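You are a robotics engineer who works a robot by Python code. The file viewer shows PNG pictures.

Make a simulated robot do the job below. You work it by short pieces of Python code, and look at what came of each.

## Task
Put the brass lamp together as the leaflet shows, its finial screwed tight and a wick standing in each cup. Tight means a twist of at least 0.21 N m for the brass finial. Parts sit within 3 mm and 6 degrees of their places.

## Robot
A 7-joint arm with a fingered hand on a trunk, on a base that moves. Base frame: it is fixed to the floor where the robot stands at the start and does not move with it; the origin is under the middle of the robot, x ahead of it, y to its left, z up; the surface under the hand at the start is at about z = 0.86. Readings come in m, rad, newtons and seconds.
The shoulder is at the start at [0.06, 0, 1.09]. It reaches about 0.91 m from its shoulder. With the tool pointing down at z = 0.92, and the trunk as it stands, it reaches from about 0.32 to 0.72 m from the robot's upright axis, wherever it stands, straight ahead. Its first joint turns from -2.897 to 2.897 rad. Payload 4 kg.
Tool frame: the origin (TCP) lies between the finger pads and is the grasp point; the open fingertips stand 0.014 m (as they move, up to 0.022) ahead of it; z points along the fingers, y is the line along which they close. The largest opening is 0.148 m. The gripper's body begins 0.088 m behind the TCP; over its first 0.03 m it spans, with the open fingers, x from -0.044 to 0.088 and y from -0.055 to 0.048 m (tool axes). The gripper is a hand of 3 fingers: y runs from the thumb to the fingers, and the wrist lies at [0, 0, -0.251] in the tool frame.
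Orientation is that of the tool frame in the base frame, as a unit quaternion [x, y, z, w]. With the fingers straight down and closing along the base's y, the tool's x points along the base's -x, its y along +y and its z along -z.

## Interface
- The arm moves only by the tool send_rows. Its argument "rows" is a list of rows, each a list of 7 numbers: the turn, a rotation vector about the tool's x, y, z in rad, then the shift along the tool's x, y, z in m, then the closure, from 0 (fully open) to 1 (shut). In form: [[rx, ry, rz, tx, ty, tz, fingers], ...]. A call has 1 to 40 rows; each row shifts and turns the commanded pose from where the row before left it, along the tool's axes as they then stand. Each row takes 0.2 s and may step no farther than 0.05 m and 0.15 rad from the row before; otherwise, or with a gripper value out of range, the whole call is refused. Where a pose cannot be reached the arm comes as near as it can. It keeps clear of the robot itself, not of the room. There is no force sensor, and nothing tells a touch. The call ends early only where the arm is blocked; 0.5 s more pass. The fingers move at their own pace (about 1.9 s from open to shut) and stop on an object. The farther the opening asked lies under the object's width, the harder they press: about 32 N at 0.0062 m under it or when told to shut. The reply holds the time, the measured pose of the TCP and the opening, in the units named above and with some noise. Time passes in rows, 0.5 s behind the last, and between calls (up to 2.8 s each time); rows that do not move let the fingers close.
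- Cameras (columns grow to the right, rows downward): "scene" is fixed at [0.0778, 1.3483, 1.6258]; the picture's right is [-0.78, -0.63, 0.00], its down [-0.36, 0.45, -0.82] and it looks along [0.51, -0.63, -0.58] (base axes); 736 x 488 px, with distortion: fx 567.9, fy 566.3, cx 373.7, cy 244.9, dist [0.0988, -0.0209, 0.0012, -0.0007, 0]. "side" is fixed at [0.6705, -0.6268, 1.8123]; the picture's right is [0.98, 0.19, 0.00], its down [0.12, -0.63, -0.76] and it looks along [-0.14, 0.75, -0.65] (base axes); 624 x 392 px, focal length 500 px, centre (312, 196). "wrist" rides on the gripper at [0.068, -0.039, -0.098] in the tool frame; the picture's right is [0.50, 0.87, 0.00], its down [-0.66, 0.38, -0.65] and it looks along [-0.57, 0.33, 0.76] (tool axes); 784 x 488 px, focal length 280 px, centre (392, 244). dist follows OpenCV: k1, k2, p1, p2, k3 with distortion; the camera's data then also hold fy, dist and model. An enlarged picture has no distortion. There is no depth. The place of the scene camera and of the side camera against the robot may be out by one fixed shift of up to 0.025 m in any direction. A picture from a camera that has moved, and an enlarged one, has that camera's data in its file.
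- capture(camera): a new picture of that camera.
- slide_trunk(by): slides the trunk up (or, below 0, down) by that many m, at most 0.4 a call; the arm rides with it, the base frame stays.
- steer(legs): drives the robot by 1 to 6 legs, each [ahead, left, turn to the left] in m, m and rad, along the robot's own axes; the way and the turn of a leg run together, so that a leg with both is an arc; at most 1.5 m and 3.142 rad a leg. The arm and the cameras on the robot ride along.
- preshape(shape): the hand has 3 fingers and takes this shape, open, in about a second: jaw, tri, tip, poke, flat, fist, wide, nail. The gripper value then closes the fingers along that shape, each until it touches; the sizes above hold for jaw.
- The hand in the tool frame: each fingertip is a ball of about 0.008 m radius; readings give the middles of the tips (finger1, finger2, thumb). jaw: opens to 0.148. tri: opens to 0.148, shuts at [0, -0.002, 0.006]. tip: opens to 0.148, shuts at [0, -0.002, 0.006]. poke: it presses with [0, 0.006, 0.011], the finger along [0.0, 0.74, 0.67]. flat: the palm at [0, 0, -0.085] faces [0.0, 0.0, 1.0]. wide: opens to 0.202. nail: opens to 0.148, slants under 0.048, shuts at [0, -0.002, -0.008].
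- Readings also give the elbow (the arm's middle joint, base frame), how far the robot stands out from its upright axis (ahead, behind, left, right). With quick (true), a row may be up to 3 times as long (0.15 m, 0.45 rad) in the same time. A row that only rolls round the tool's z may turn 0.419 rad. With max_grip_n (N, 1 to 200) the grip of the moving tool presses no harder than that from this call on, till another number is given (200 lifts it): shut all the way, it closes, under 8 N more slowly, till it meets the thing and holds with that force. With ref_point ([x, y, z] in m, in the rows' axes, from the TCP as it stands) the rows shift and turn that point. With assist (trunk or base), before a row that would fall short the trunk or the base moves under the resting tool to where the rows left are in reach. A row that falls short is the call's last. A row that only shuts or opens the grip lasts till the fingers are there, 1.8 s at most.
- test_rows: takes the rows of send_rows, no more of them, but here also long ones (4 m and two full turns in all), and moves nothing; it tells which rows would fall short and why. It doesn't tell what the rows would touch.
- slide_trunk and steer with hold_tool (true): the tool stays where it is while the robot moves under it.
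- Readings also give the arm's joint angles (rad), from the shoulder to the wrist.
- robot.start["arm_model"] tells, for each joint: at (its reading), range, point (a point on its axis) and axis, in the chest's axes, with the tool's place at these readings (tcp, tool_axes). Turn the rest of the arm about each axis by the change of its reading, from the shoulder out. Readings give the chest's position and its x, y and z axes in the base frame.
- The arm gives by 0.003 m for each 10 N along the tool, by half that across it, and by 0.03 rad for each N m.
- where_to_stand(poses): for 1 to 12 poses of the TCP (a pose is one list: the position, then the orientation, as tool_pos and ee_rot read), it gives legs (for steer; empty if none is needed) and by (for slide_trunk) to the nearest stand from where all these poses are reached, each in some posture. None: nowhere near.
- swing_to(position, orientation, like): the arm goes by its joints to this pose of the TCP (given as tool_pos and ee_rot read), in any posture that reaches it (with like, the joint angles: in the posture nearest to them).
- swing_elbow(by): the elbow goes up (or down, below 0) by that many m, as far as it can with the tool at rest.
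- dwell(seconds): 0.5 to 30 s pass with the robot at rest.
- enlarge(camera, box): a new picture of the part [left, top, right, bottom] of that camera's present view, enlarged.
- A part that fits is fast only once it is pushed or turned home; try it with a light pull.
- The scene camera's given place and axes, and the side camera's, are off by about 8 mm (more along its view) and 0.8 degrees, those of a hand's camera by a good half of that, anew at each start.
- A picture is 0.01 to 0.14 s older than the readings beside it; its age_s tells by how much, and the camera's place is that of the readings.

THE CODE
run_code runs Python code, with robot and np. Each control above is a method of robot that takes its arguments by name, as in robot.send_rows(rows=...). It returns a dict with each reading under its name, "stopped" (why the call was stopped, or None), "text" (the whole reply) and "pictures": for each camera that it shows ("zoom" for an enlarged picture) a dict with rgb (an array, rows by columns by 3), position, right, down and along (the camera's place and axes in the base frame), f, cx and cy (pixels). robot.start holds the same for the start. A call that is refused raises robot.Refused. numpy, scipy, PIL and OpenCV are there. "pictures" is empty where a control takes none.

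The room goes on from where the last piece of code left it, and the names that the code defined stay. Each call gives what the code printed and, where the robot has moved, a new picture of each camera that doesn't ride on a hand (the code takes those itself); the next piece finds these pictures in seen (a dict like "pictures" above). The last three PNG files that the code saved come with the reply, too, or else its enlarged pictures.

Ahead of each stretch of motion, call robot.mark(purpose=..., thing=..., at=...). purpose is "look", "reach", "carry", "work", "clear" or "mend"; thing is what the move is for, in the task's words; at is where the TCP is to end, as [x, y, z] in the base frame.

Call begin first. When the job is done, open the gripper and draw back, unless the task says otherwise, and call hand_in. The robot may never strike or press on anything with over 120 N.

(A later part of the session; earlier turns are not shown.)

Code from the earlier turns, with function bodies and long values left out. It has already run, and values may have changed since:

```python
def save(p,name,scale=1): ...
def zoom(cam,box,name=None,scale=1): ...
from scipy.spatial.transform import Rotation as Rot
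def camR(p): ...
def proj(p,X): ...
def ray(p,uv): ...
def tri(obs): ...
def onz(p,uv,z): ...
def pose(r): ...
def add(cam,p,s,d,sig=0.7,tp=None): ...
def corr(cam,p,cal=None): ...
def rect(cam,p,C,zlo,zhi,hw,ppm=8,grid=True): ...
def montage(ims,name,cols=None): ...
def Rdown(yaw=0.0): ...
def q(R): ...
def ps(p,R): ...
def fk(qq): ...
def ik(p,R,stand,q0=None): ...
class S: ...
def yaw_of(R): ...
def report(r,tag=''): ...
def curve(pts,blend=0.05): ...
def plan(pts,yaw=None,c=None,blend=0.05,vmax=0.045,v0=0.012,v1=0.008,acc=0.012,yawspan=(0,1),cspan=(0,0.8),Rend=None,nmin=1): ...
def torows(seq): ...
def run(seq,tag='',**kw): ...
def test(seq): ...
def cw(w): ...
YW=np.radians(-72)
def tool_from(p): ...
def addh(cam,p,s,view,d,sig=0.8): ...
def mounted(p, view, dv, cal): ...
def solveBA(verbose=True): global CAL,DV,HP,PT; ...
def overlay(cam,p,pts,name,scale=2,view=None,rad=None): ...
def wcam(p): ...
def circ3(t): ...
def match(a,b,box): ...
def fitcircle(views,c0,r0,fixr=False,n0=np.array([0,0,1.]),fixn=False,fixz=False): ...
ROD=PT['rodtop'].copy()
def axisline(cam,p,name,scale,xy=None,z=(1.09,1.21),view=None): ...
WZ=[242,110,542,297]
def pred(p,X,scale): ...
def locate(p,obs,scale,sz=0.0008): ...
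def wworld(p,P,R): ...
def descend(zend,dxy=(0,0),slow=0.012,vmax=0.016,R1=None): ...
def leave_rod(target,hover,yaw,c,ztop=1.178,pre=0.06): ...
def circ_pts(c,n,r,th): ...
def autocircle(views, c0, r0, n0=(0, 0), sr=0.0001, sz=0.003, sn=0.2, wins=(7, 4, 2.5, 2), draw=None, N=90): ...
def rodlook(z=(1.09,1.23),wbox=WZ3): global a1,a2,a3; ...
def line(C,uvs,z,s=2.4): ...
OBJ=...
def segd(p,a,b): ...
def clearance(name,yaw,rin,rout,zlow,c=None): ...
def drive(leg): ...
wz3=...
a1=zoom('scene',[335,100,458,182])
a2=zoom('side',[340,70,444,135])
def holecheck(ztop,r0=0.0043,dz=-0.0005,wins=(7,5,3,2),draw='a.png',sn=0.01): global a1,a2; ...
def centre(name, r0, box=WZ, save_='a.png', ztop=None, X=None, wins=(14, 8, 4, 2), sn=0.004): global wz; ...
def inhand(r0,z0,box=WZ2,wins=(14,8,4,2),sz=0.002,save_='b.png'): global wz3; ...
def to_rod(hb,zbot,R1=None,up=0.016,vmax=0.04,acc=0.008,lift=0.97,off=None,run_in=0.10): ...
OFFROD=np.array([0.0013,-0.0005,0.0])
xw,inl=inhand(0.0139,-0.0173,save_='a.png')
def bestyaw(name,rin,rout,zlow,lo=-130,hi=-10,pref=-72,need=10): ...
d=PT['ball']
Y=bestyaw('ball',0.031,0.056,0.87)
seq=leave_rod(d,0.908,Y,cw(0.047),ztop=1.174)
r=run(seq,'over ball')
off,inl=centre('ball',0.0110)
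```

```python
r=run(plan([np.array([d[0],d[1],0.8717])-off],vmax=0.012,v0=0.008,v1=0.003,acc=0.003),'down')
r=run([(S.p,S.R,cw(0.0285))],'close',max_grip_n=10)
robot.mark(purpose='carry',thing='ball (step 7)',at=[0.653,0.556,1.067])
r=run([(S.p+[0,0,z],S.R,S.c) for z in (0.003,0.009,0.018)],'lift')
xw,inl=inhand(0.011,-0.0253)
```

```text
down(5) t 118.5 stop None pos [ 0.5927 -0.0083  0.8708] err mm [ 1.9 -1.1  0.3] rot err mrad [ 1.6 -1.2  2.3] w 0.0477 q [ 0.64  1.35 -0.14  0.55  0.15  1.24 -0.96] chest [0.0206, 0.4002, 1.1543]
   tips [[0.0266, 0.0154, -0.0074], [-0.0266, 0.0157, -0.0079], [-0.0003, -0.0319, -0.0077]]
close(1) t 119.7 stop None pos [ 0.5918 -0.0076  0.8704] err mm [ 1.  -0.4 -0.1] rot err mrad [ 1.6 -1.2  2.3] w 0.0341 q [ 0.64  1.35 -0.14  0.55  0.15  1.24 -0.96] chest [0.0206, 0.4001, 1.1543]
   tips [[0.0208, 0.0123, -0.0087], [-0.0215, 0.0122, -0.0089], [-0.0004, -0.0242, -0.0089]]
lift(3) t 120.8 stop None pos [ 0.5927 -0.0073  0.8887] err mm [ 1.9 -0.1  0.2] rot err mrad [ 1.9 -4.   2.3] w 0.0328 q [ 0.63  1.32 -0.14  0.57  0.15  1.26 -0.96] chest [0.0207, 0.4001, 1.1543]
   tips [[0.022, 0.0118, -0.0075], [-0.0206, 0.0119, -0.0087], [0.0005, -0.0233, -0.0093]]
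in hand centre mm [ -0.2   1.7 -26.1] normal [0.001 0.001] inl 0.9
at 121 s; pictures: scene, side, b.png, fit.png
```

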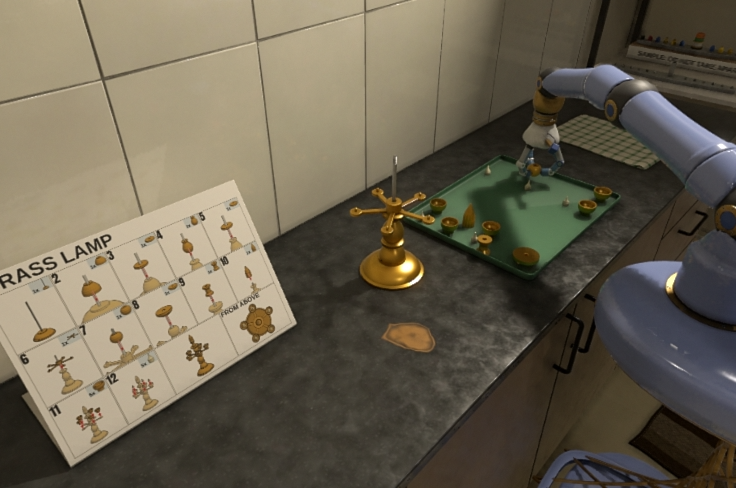

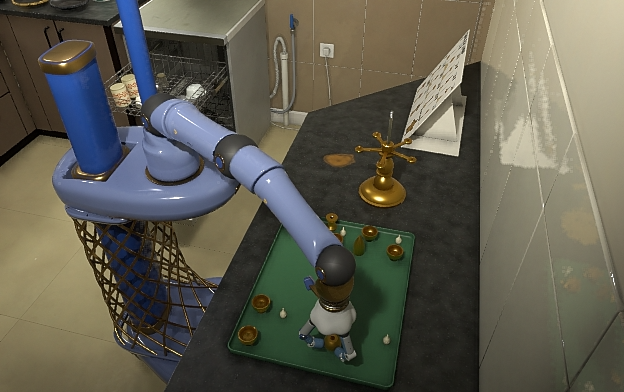

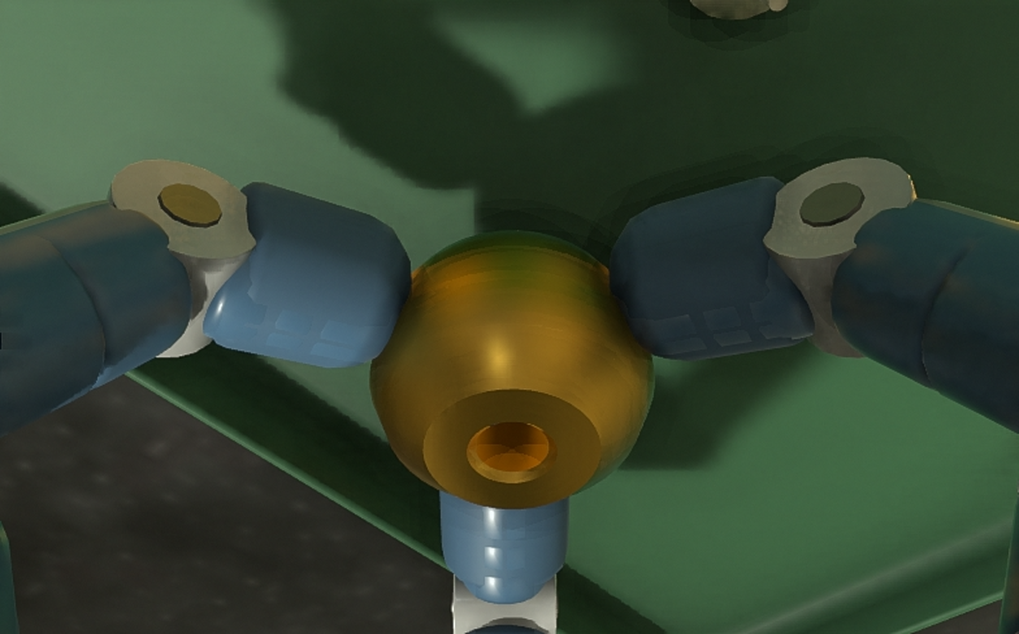

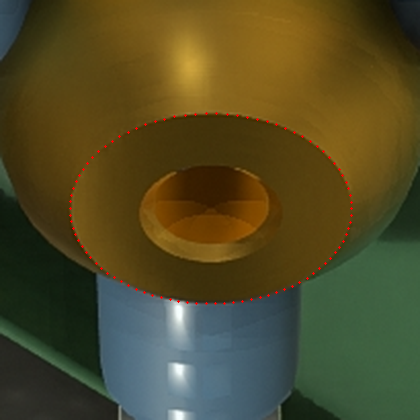

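```python
hb=np.array([xw[0],xw[1],xw[2]])
LEG=np.array([0.0145,0.102,0])
t=np.array([ROD[0]-0.006,ROD[1]-0.025,1.170])-LEG
seq=plan([[S.p[0],S.p[1],0.95],[t[0]-0.01,t[1]-0.08,1.167],t],yaw=YW,blend=0.04,vmax=0.042,v0=0.01,v1=0.008,acc=0.008,yawspan=(0.25,0.85))
test(seq); r=run(seq,'raise')
r=drive(LEG); print(r['stands out'])
def findtop(r0,zt,wins=(10,7,4,2.5,2),sn=0.1,draw='a.png'):
    global a1,a2
    a1=zoom('scene',[335,100,458,182]); a2=zoom('side',[340,70,444,135])
    xw,inl=inhand(r0,zt,save_=None)
    c0=(pose(S.last)[0]+tool_from(wz3)[0])/2+S.R@xw[:3]
    xf,inl=autocircle([(corr('scene',a1),a1['rgb']),(corr('side',a2),a2['rgb'])],c0,r0,sr=0.0001,wins=wins,draw=draw,sn=sn)
    off=xf[:3]-S.R@xw[:3]-S.p
    print('top',np.round(xf[:3],4),'tilt',np.round(xf[3:5],3),'inl',inl,'actual-cmd',np.round(off*1000,1)); return xf,xw,off
xf,xw,off=findtop(0.011,-0.026)
```

```text
every row is in reach
fingertips at the last pose, as now bent (base frame): [[0.638, 0.453, 1.178], [0.651, 0.412, 1.179], [0.612, 0.421, 1.179]]
raise(17) t 124.6 stop None pos [0.6343 0.4303 1.1694] err mm [ 1.4  1.1 -0.6] rot err mrad [5.1 3.7 4. ] w 0.0326 q [-0.12  0.63 -0.13  1.    0.08  1.51 -0.31] chest [0.0214, 0.3999, 1.1526]
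   tips [[0.0212, 0.0136, -0.0083], [-0.0206, 0.0119, -0.0087], [0.0005, -0.0233, -0.0093]]
moved [0.0152 0.1015 0.0009] 0.0002 [0.038, 0.4989, -0.002]
drive t 126.3 stop None pos [0.6484 0.5302 1.17  ] err mm [ 0.3 -0.6  0. ] rot err mrad [2.4 3.2 3.8] w 0.0322 q [-0.12  0.64 -0.13  1.    0.08  1.52 -0.31] chest [0.0366, 0.5014, 1.1535]
   tips [[0.021, 0.0127, -0.008], [-0.0206, 0.0119, -0.0087], [0.0005, -0.0233, -0.0093]]
[0.675, 0.294, 0.342, 0.305]
in hand centre mm [ -0.4   2.  -25.9] normal [ 0.001 -0.003] inl 0.89
top [0.6497 0.5297 1.1961] tilt [0.005 0.   ] inl 0.92 actual-cmd [-0.5 -1.3  0.2]
at 126 s; pictures: scene, side, fit.png, a.png
```

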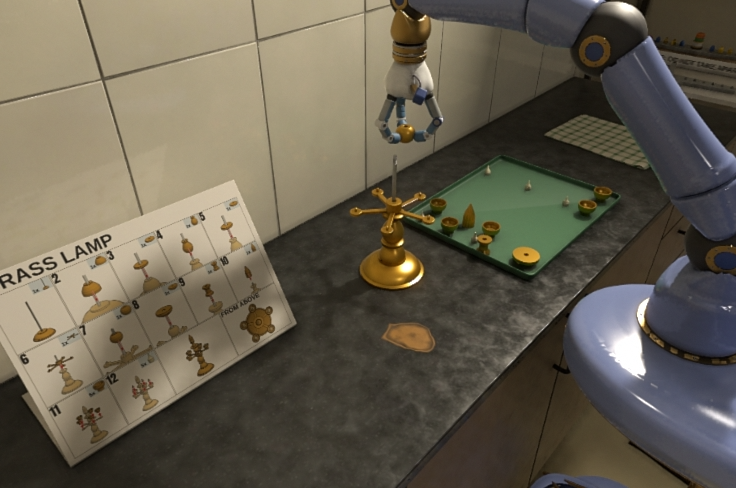

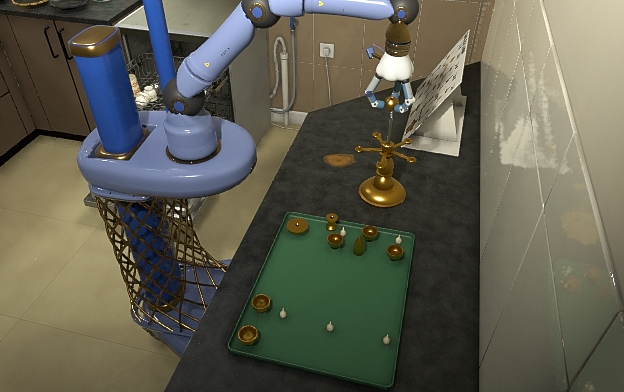

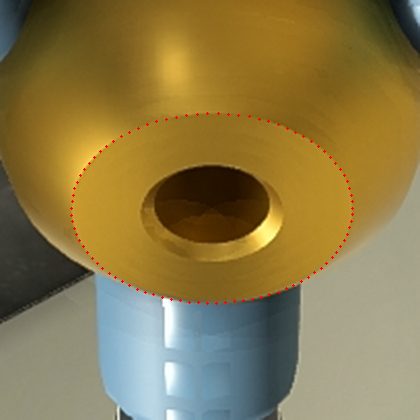

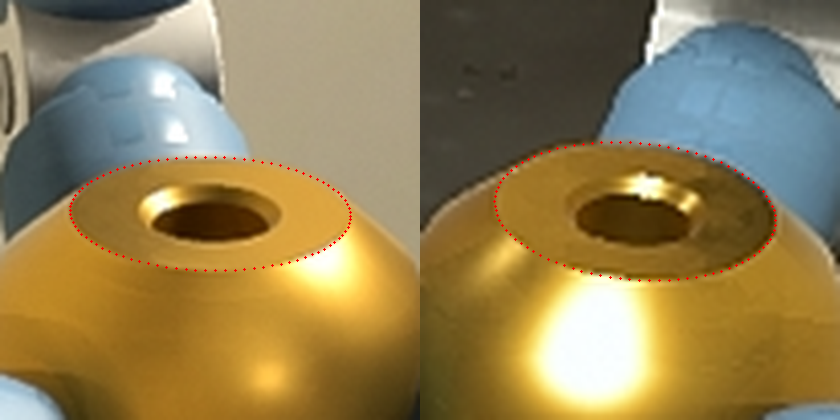

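```python
dxy=ROD[:2]-xf[:2]
t=np.array([S.p[0]+dxy[0],S.p[1]+dxy[1],1.155])
r=run(plan([[t[0],t[1]-0.003,S.p[2]-0.002],t],blend=0.012,vmax=0.016,v0=0.006,v1=0.004,acc=0.004),'over rod')
e,xf=holecheck(S.p[2]+0.026,r0=0.011,dz=0,sn=0.1)
if np.linalg.norm(e)<0.002 and xf[1]>0.6:
    r=run(descend(1.067,-e-np.array([0.0004,0.0001])),'down rod')
    if abs(pose(r)[0][2]-S.p[2])<0.0035 and r['stopped'] is None:
        robot.mark(purpose='clear',thing='ball (step 7)',at=[0.653,0.556,1.17])
        r=run([(S.p,S.R,cw(0.047))],'release')
h1=zoom('scene',[320,145,480,252],'b.png',1.5)
```

```text
over rod(4) t 127.6 stop None pos [0.6517 0.5564 1.154 ] err mm [-0.1 -0.9 -1. ] rot err mrad [2.4 3.2 3.8] w 0.0322 q [-0.17  0.66 -0.13  1.    0.08  1.48 -0.26] chest [0.0367, 0.5014, 1.1535]
   tips [[0.021, 0.0127, -0.008], [-0.0206, 0.0119, -0.0087], [0.0005, -0.0233, -0.0093]]
off axis mm [0.2 0.5] z 1.1803 tilt [ 0.004 -0.   ] r 0.011 inl 0.91
down rod(11) t 130.0 stop None pos [0.6515 0.5569 1.0665] err mm [ 0.3  0.2 -0.5] rot err mrad [2.4 3.2 3.8] w 0.032 q [-0.17  0.69 -0.12  1.23  0.08  1.24 -0.27] chest [0.0368, 0.5014, 1.1535]
   tips [[0.021, 0.0127, -0.008], [-0.0206, 0.0119, -0.0087], [-0.0001, -0.0219, -0.0082]]
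release(1) t 131.2 stop None pos [0.6516 0.557  1.0663] err mm [ 0.4  0.3 -0.7] rot err mrad [2.4 3.2 3.8] w 0.0484 q [-0.17  0.69 -0.12  1.23  0.08  1.23 -0.27] chest [0.0365, 0.5013, 1.1535]
   tips [[0.0276, 0.0165, -0.0082], [-0.0272, 0.0147, -0.0079], [-0.0008, -0.0306, -0.0079]]
at 131 s; pictures: scene, side, a.png, b.png
```

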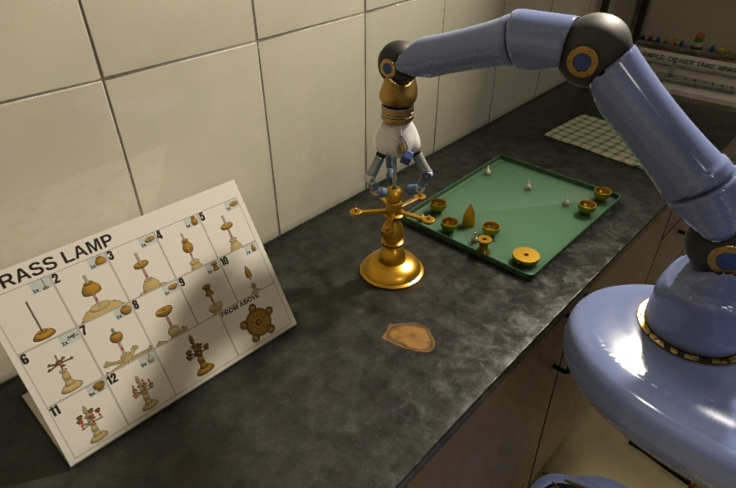

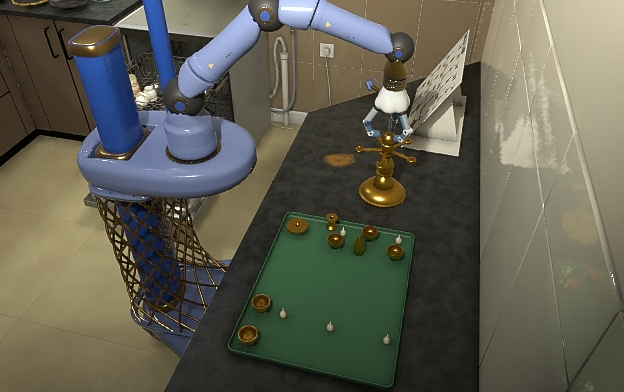

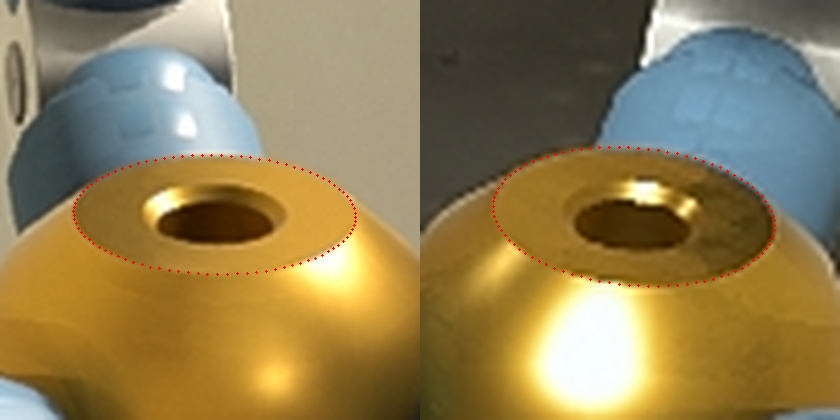

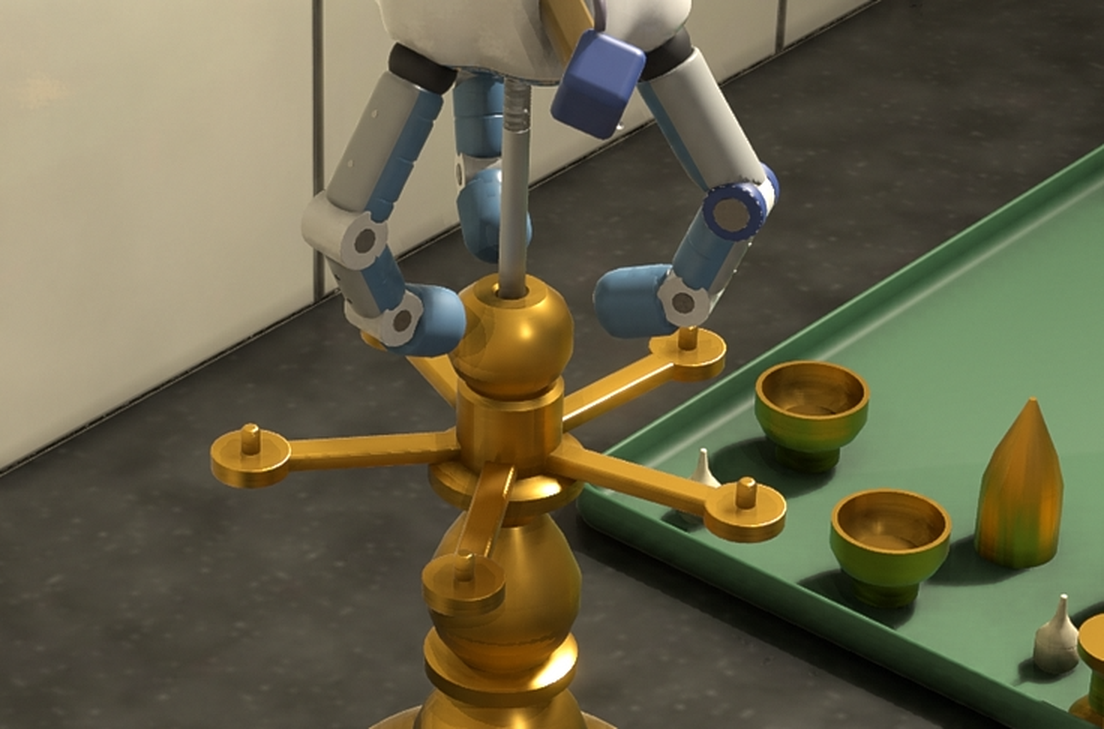

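```python
OBJ.pop('ball'); OFFT=np.array([0.0,-0.0003,0.0])
d=PT['dish']
for y in (-42,-38,-34,-30,-26): print(y,clearance('dish',np.radians(y),0.0405,0.043,0.87))
robot.mark(purpose='reach',thing='dish (step 8)',at=[float(d[0]),float(d[1]),0.8835])
r=robot.preshape(shape='tri'); S.c=0; report(r,'tri')
def leave_rod(target,hover,yaw,c,ztop=1.178,pre=0.06,cspan=(0.3,0.6),out=0.085):
    t=np.array(target,float)[:2]-OFFT[:2]
    v=t[:2]-S.p[:2]; v/=np.linalg.norm(v)
    return plan([[S.p[0],S.p[1],ztop],[S.p[0]+v[0]*out,S.p[1]+v[1]*out,ztop-0.004],[t[0],t[1],hover+pre],[t[0],t[1],hover]],yaw=yaw,c=c,blend=[0.02,0.04,0.04],vmax=0.045,v0=0.012,v1=0.008,acc=0.010,yawspan=(0.3,0.85),cspan=cspan)
seq=leave_rod(d,0.912,np.radians(-34),cw(0.066),ztop=1.19,pre=0.10,cspan=(0.0,0.45),out=0.10)
for s_ in seq: print(np.round(s_[0],3),end='')
test(seq)
r=run(seq,'over dish')
off,inl=centre('dish',0.0289)
```

```text
-42 [(-0.0, 'front'), (-0.0, 'left')]
-38 [(1.2, 'left'), (2.4, 'front')]
-34 [(2.6, 'left'), (4.7, 'front')]
-30 [(2.2, 'front'), (4.1, 'left')]
-26 [(-0.3, 'front'), (5.9, 'left')]
tri t 132.1 stop None pos [0.6516 0.557  1.0663] err mm [ 0.4  0.3 -0.7] rot err mrad [2.4 3.2 3.8] w 0.1408 q [-0.17  0.69 -0.12  1.23  0.08  1.23 -0.27] chest [0.0365, 0.5013, 1.1535]
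   tips [[0.0692, 0.0403, 0.0055], [-0.0709, 0.0407, 0.006], [-0.0005, -0.0794, 0.0067]]
[0.651 0.557 1.084][0.651 0.557 1.11 ][0.651 0.557 1.146][0.646 0.552 1.186][0.616 0.521 1.188][0.585 0.491 1.182][0.559 0.465 1.16 ][0.536 0.442 1.131][0.512 0.419 1.102][0.489 0.395 1.074][0.466 0.372 1.045][0.446 0.352 1.013][0.439 0.345 0.975][0.439 0.345 0.944][0.439 0.345 0.924][0.439 0.345 0.912]every row is in reach
fingertips at the last pose, as now bent (base frame): [[0.403, 0.418, 0.906], [0.521, 0.339, 0.905], [0.394, 0.277, 0.905]]
over dish(16) t 135.8 stop None pos [0.438  0.3432 0.9102] err mm [-0.9 -2.2 -1.8] rot err mrad [-0.7  4.4  4.9] w 0.0671 q [ 0.35  0.51 -0.09  2.15  0.09  0.49 -1.5 ] chest [0.0365, 0.5012, 1.1535]
   tips [[0.0342, 0.0211, 0.0059], [-0.0355, 0.0195, 0.0061], [0.0, -0.0405, 0.0063]]
part in tool [ 0.5  2.  24.5] r 0.0289 inl 0.98 actual-cmd [-0.7 -2.2 -1.2] readings-cmd [-0.8 -2.9 -1.3]
at 136 s; pictures: scene, side, a.png, fit.png
```

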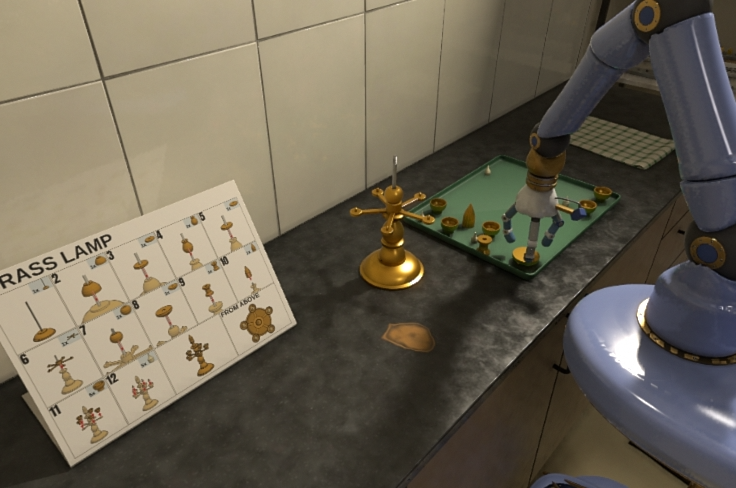

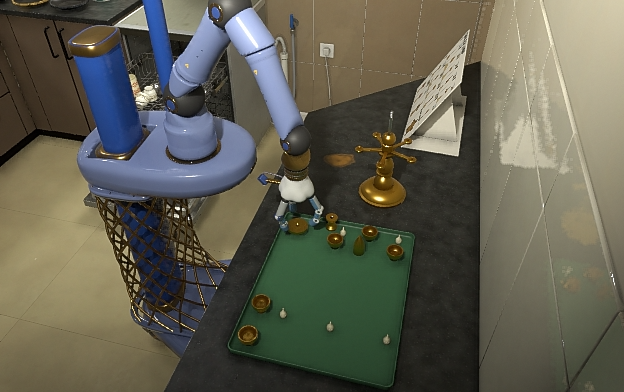

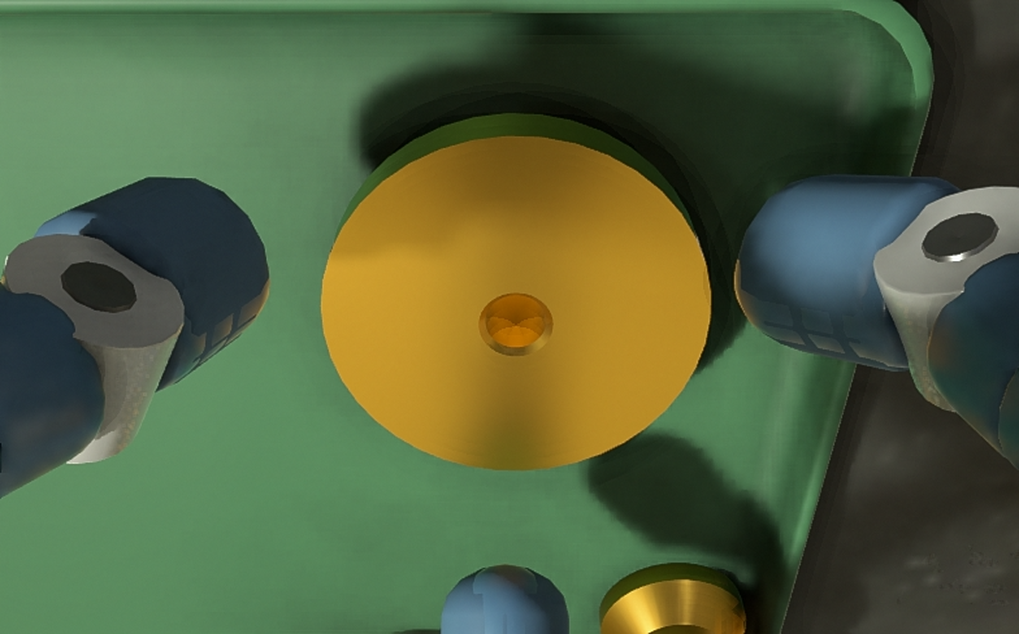

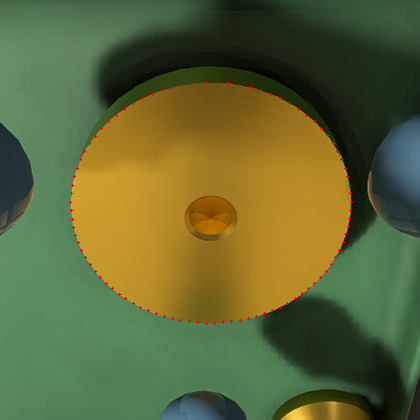

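```python
S.R=Rot.from_rotvec([0.0015,0.003,0.004]).as_matrix()@S.R
r=run(plan([np.array([d[0],d[1],0.900])-off,np.array([d[0],d[1],0.8835])-off],yaw=np.radians(-33),blend=0.004,vmax=0.010,v0=0.007,v1=0.003,acc=0.003),'down')
r=run([(S.p,S.R,cw(0.049))],'close',max_grip_n=10)
wz2=zoom('wrist',WZ,'a.png',1.3)
r=run([(S.p+[0,0,z],S.R,S.c) for z in (0.003,0.009,0.018)],'lift') if robot.mark(purpose='carry',thing='dish (step 8)',at=[0.653,0.556,1.093]) or True else None
xw,inl=inhand(0.0289,-0.003,box=WZ)
h1=zoom('scene',[470,205,593,287],'c.png',1.5)
```

```text
down(4) t 137.1 stop None pos [0.4391 0.3466 0.8828] err mm [-0.5 -0.8 -1.9] rot err mrad [ 1.1  3.8 -4.3] w 0.0671 q [ 0.35  0.58 -0.08  2.15  0.1   0.42 -1.5 ] chest [0.0364, 0.5012, 1.1535]
   tips [[0.0342, 0.0211, 0.0059], [-0.0355, 0.0195, 0.0061], [0.0, -0.0405, 0.0063]]
close(1) t 138.4 stop None pos [0.4393 0.3465 0.8826] err mm [-0.3 -0.9 -2.1] rot err mrad [ 1.1  3.8 -4.3] w 0.0526 q [ 0.35  0.58 -0.08  2.15  0.1   0.42 -1.5 ] chest [0.0365, 0.5012, 1.1535]
   tips [[0.0287, 0.0172, 0.0047], [-0.0293, 0.0176, 0.0065], [0.0007, -0.0343, 0.0056]]
lift(3) t 139.5 stop None pos [0.4401 0.3466 0.9003] err mm [ 0.5 -0.8 -2.4] rot err mrad [ 1.1  3.8 -4.3] w 0.0525 q [ 0.33  0.53 -0.1   2.15  0.12  0.47 -1.52] chest [0.0367, 0.5012, 1.1532]
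   tips [[0.0289, 0.0158, 0.0054], [-0.0293, 0.0176, 0.0065], [0.0007, -0.0343, 0.0056]]
in hand centre mm [-0.3 -0.3 -1.9] normal [ 0.002 -0.001] inl 0.86
at 139 s; pictures: scene, side, b.png, fit.png, c.png
```

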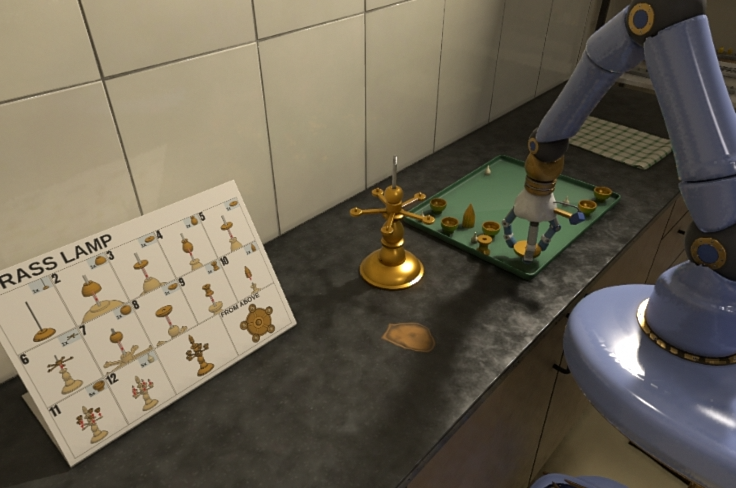

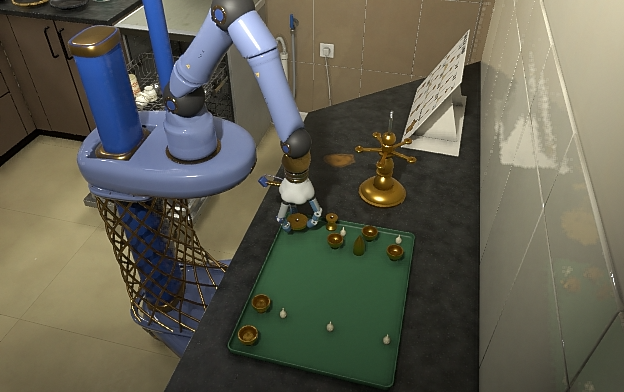

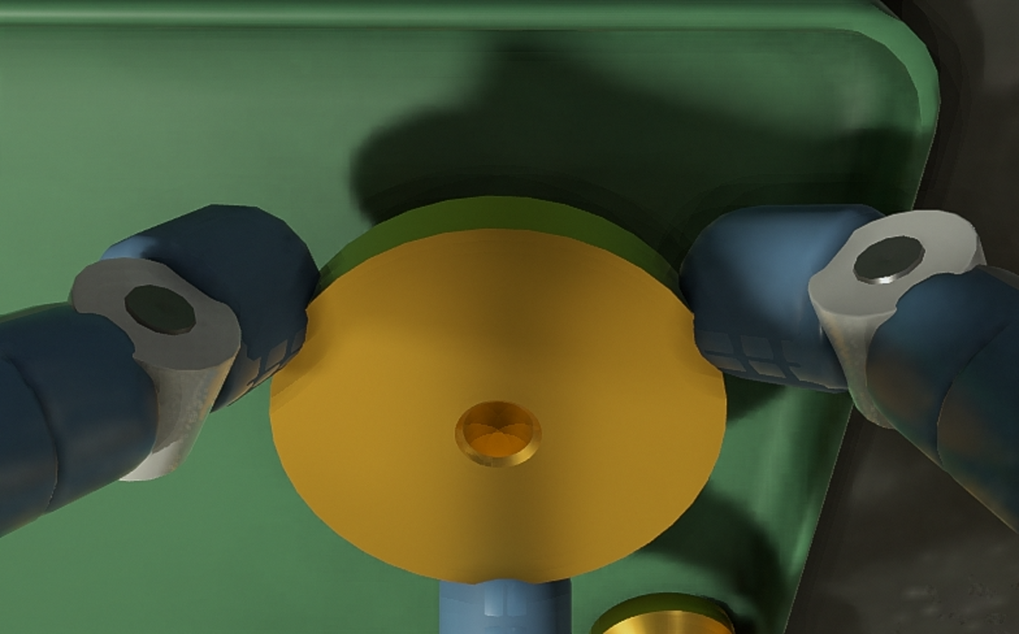

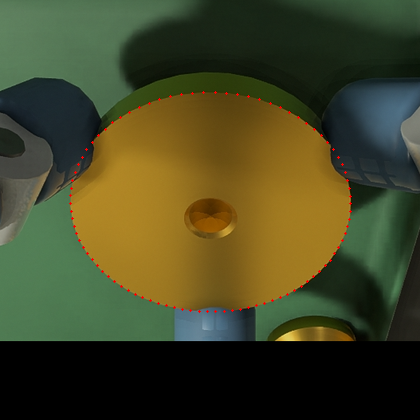

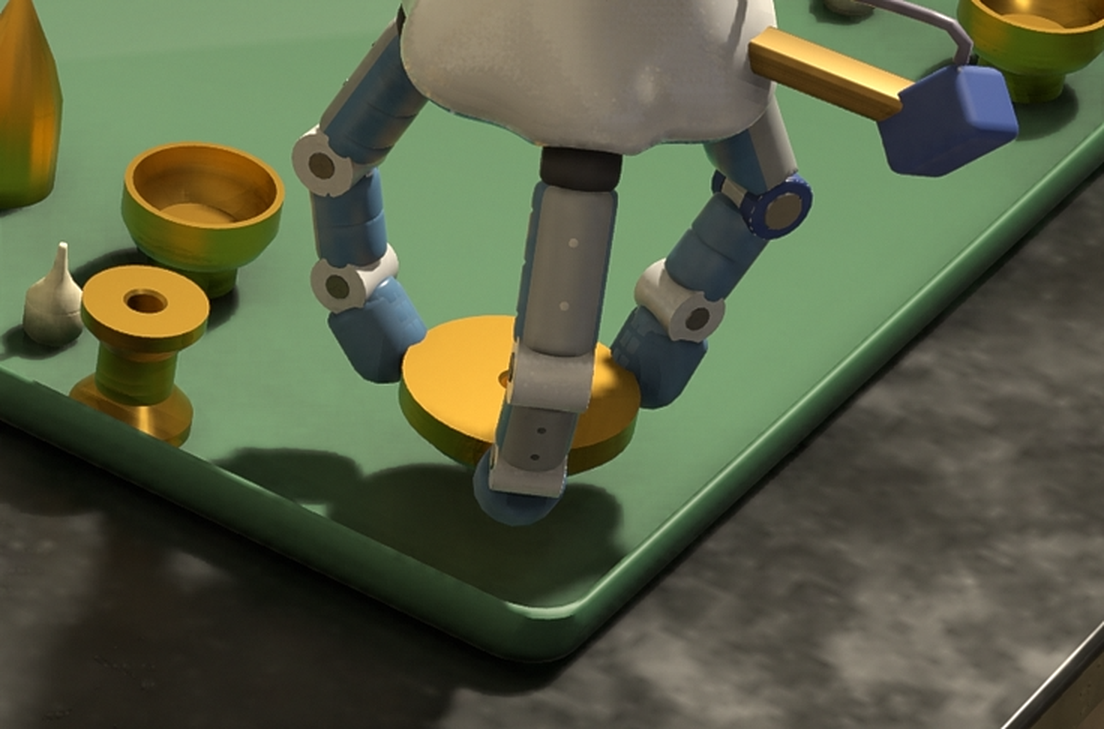

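```python
def stacktop(z,r0,draw='c.png'):
    b1=zoom('scene',[335,145,458,227]); b2=zoom('side',[340,100,444,165])
    xf,inl=autocircle([(corr('scene',b1),b1['rgb']),(corr('side',b2),b2['rgb'])],[ROD[0],ROD[1],z],r0,sr=0.0001,wins=(8,5,3,2),draw=draw,sn=0.02)
    print('stack top',np.round(xf[:3],4),'tilt',np.round(xf[3:5],3),inl); return xf[2]
zs=stacktop(1.076,0.011)
OFFROD=np.array([-0.0005,-0.0008,-0.0005])
seq=to_rod([xw[0],xw[1],xw[2]+0.0196],1.151,run_in=0.11,lift=1.0)
test(seq); r=run(seq,'over rod')
e,xf=holecheck(1.151+0.0196,r0=0.0289,dz=0,sn=0.1)
if np.linalg.norm(e)<0.0022 and xf[1]>0.55 and np.hypot(*xf[0][3:5])<0.03:
    dz=xf[0][2]-0.0196-zs
    r=run(descend(S.p[2]-dz+0.0003,-e-np.array([0.0004,0.0001])),'down rod')
    xw,inl=inhand(0.0289,-0.002,box=WZ,save_=None)
    if abs(pose(r)[0][2]-S.p[2])<0.0035 and r['stopped'] is None:
        robot.mark(purpose='clear',thing='dish (step 8)',at=[0.653,0.556,1.18])
        r=run([(S.p,S.R,cw(0.068))],'release')
h1=zoom('scene',[320,135,480,242],'b.png',1.5)
```

```text
stack top [0.6536 0.5561 1.073 ] tilt [0.003 0.002] 0.72
every row is in reach
fingertips at the last pose, as now bent (base frame): [[0.66, 0.589, 1.164], [0.679, 0.534, 1.163], [0.622, 0.546, 1.163]]
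over rod(16) t 143.1 stop None pos [0.6541 0.557  1.1698] err mm [ 0.  -0.3  0.6] rot err mrad [ 4.4 -0.7  1.3] w 0.0529 q [-0.14  0.66 -0.09  0.95  0.06  1.53 -0.25] chest [0.0367, 0.5014, 1.1532]
   tips [[0.0289, 0.0158, 0.0054], [-0.0295, 0.015, 0.0059], [0.0007, -0.0343, 0.0056]]
off axis mm [-0.6 -0.5] z 1.1719 tilt [-0.006 -0.001] r 0.0289 inl 0.72
down rod(11) t 145.8 stop None pos [0.6544 0.5576 1.0898] err mm [ 0.2 -0.1 -0.5] rot err mrad [ 4.4 -0.7  1.3] w 0.0528 q [-0.15  0.68 -0.09  1.17  0.06  1.3  -0.26] chest [0.0366, 0.5014, 1.1532]
   tips [[0.0289, 0.0158, 0.0054], [-0.0295, 0.0161, 0.0051], [0.0007, -0.0343, 0.0056]]
in hand centre mm [-0.4 -0.4 -1.8] normal [-0.003  0.004] inl 0.84
release(1) t 146.9 stop None pos [0.6532 0.5565 1.0909] err mm [-1.  -1.2  0.6] rot err mrad [ 3.2 -2.4  1.3] w 0.0676 q [-0.15  0.68 -0.09  1.17  0.06  1.3  -0.26] chest [0.0365, 0.5013, 1.1532]
   tips [[0.0357, 0.0196, 0.0059], [-0.0356, 0.0196, 0.0062], [-0.0002, -0.0429, 0.0067]]
at 147 s; pictures: scene, side, a.png, fit.png, b.png
```

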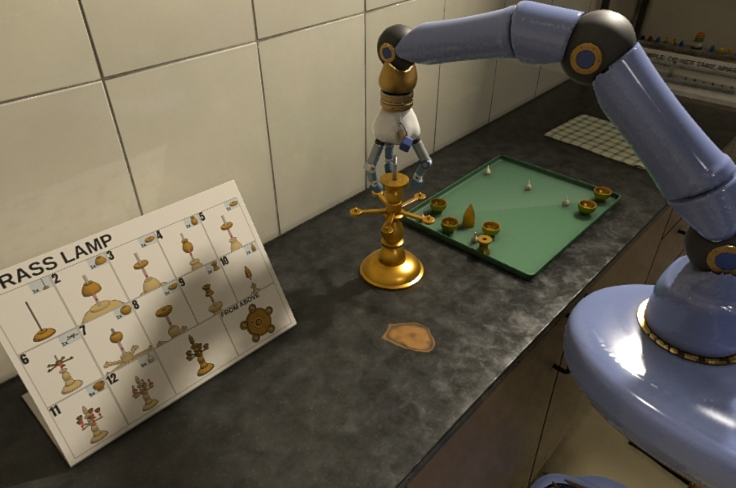

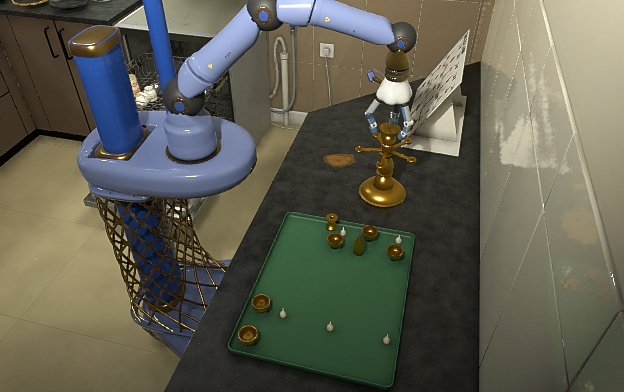

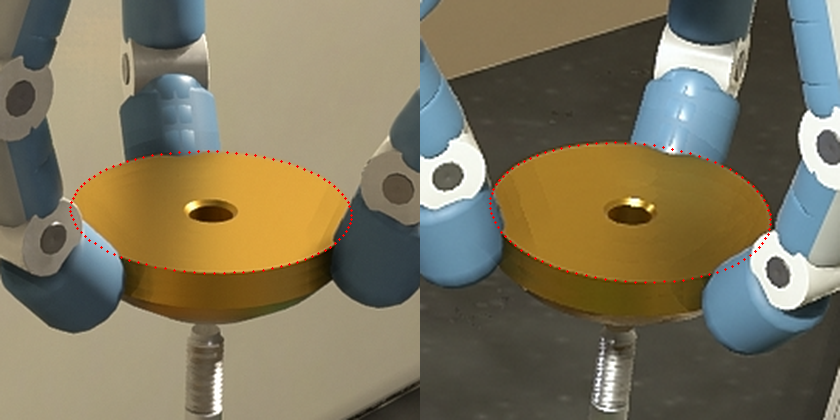

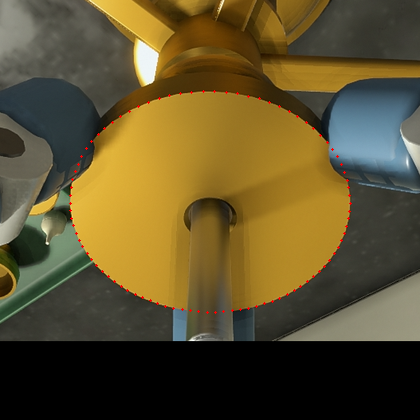

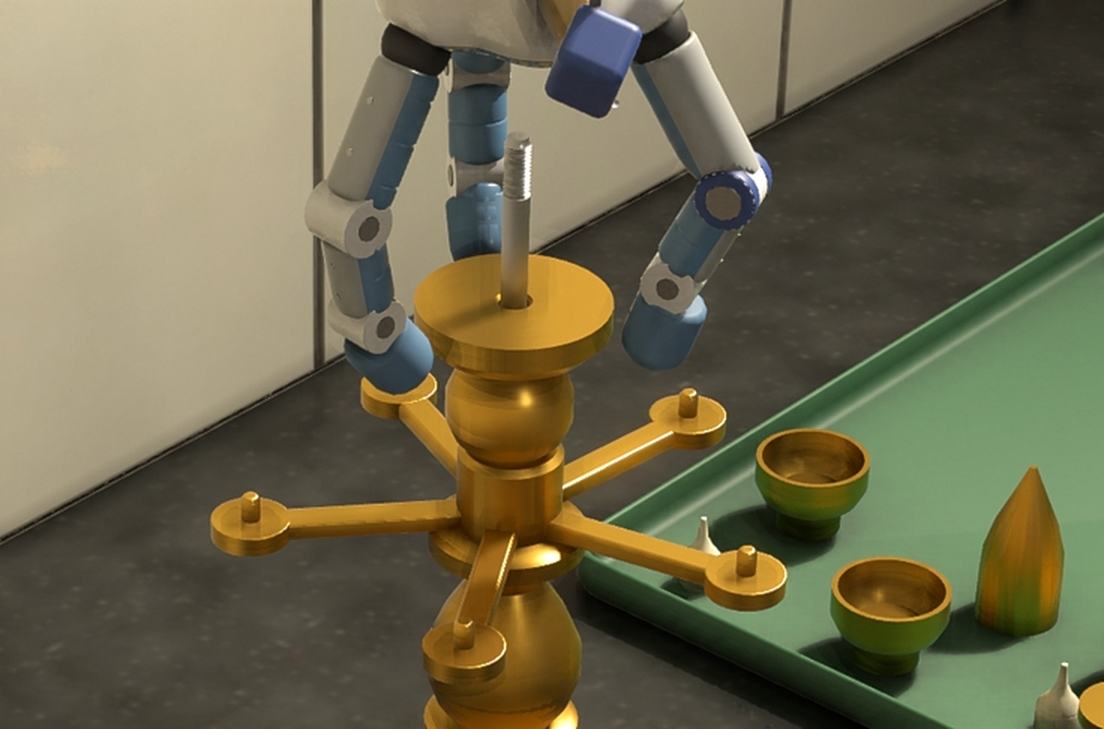

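```python
OBJ.pop('dish'); OFFT=np.array([-0.0005,-0.0012,-0.0008])
d=PT['spool']; Y=np.radians(-98); print(clearance('spool',Y,0.029,0.036,0.885))
seq=leave_rod(d,0.930,Y,cw(0.044),ztop=1.188,pre=0.11,cspan=(0.3,0.6),out=0.10)
for s_ in seq: print(np.round(s_[0],3),end='')
test(seq)
robot.mark(purpose='reach',thing='spool (step 9)',at=[float(d[0]),float(d[1]),0.9025])
r=run(seq,'over spool')
off,inl=centre('spool',0.0159)
```

```text
[(6.7, 'cupC'), (7.1, 'wickB')]
[0.654 0.558 1.107][0.654 0.558 1.133][0.654 0.558 1.168][0.637 0.533 1.187][0.613 0.498 1.184][0.591 0.465 1.167][0.574 0.442 1.135][0.559 0.419 1.102][0.543 0.396 1.069][0.532 0.379 1.031][0.529 0.376 0.992][0.529 0.376 0.962][0.529 0.376 0.942][0.529 0.376 0.93 ]every row is in reach
fingertips at the last pose, as now bent (base frame): [[0.554, 0.408, 0.924], [0.544, 0.337, 0.924], [0.487, 0.381, 0.924]]
over spool(14) t 150.2 stop None pos [0.5271 0.3745 0.9292] err mm [-2.  -1.5 -0.8] rot err mrad [ 2.8 -0.2 -3.3] w 0.0425 q [ 0.11  0.61 -0.22  1.87  0.2   0.68 -0.31] chest [0.0363, 0.5013, 1.1539]
   tips [[0.0259, 0.0145, 0.0064], [-0.0253, 0.0149, 0.006], [0.0008, -0.0298, 0.0059]]
part in tool [ 0.5  1.5 23.7] r 0.0159 inl 1.0 actual-cmd [-2.1 -1.5 -1.2] readings-cmd [-2.7 -1.  -0.2]
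at 150 s; pictures: scene, side, a.png, fit.png
```

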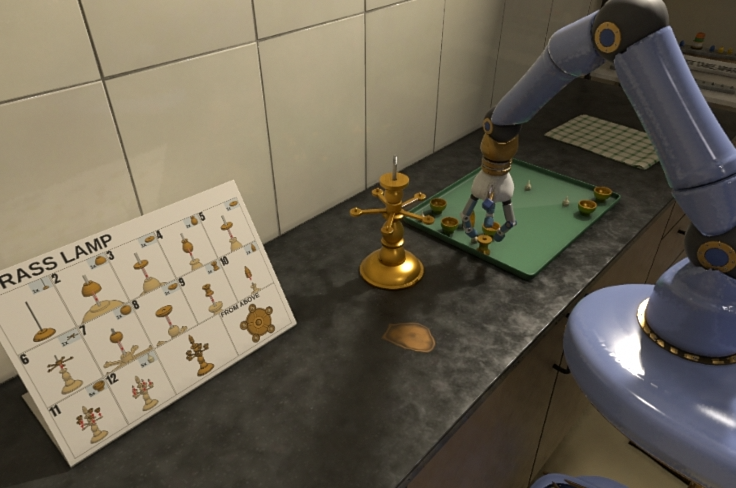

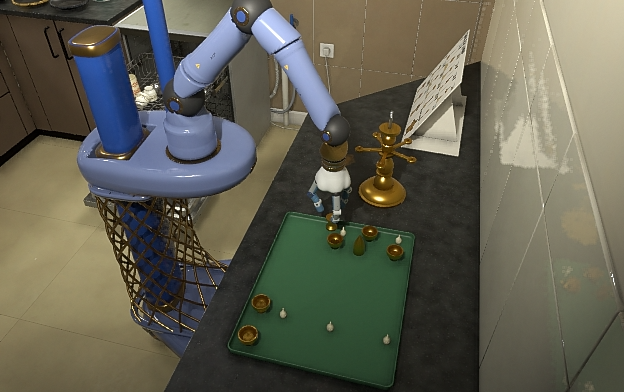

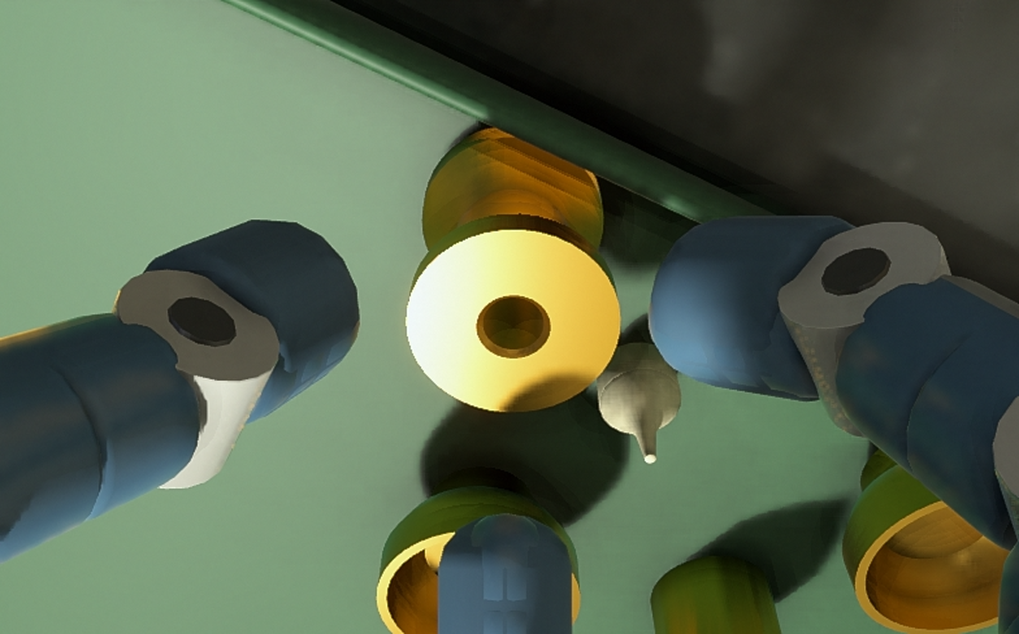

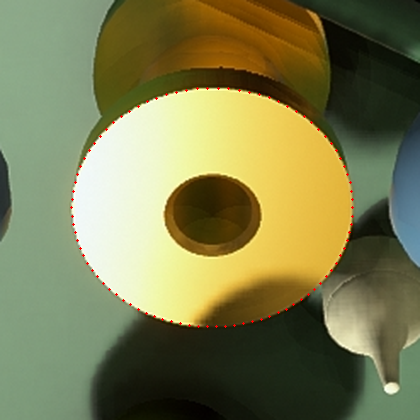

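```python
r=run(plan([np.array([d[0],d[1],0.9028])-off],vmax=0.010,v0=0.007,v1=0.003,acc=0.003),'down')
r=run([(S.p,S.R,cw(0.023))],'close',max_grip_n=10)
robot.mark(purpose='carry',thing='spool (step 9)',at=[0.653,0.556,1.128])
r=run([(S.p+[0,0,z],S.R,S.c) for z in (0.003,0.010,0.020)],'lift')
xw,inl=inhand(0.0159,-0.0025,box=WZ)
h1=zoom('scene',[430,195,553,277],'c.png',1.5)
zs=stacktop(1.0925,0.0289,draw=None)
```

```text
down(4) t 151.3 stop None pos [0.5312 0.375  0.9041] err mm [ 0.5 -1.3  0.1] rot err mrad [ 1.5  1.3 -3.3] w 0.0425 q [ 0.12  0.67 -0.2   1.86  0.22  0.63 -0.32] chest [0.0366, 0.5012, 1.1539]
   tips [[0.0259, 0.0145, 0.0064], [-0.0253, 0.0149, 0.006], [0.0008, -0.0298, 0.0059]]
close(1) t 152.6 stop None pos [0.531  0.3751 0.9038] err mm [ 0.3 -1.2 -0.2] rot err mrad [ 1.5  1.3 -3.3] w 0.0298 q [ 0.12  0.67 -0.2   1.86  0.22  0.63 -0.32] chest [0.0365, 0.5012, 1.1539]
   tips [[0.0179, 0.0096, 0.0055], [-0.0181, 0.0107, 0.0056], [-0.0008, -0.0224, 0.0052]]
lift(3) t 153.6 stop None pos [0.531  0.3757 0.9254] err mm [ 0.3 -0.6  1.4] rot err mrad [ 2.8 -0.2 -3.3] w 0.0274 q [ 0.11  0.63 -0.22  1.86  0.21  0.68 -0.31] chest [0.0364, 0.5012, 1.1539]
   tips [[0.0179, 0.0096, 0.0055], [-0.0181, 0.0107, 0.0056], [0.0003, -0.0212, 0.0061]]
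in hand centre mm [-0.1 -0.2 -1.9] normal [-0.005  0.01 ] inl 0.77
stack top [0.6535 0.5554 1.0919] tilt [-0.     0.001] 0.93
at 154 s; pictures: scene, side, b.png, fit.png, c.png
```

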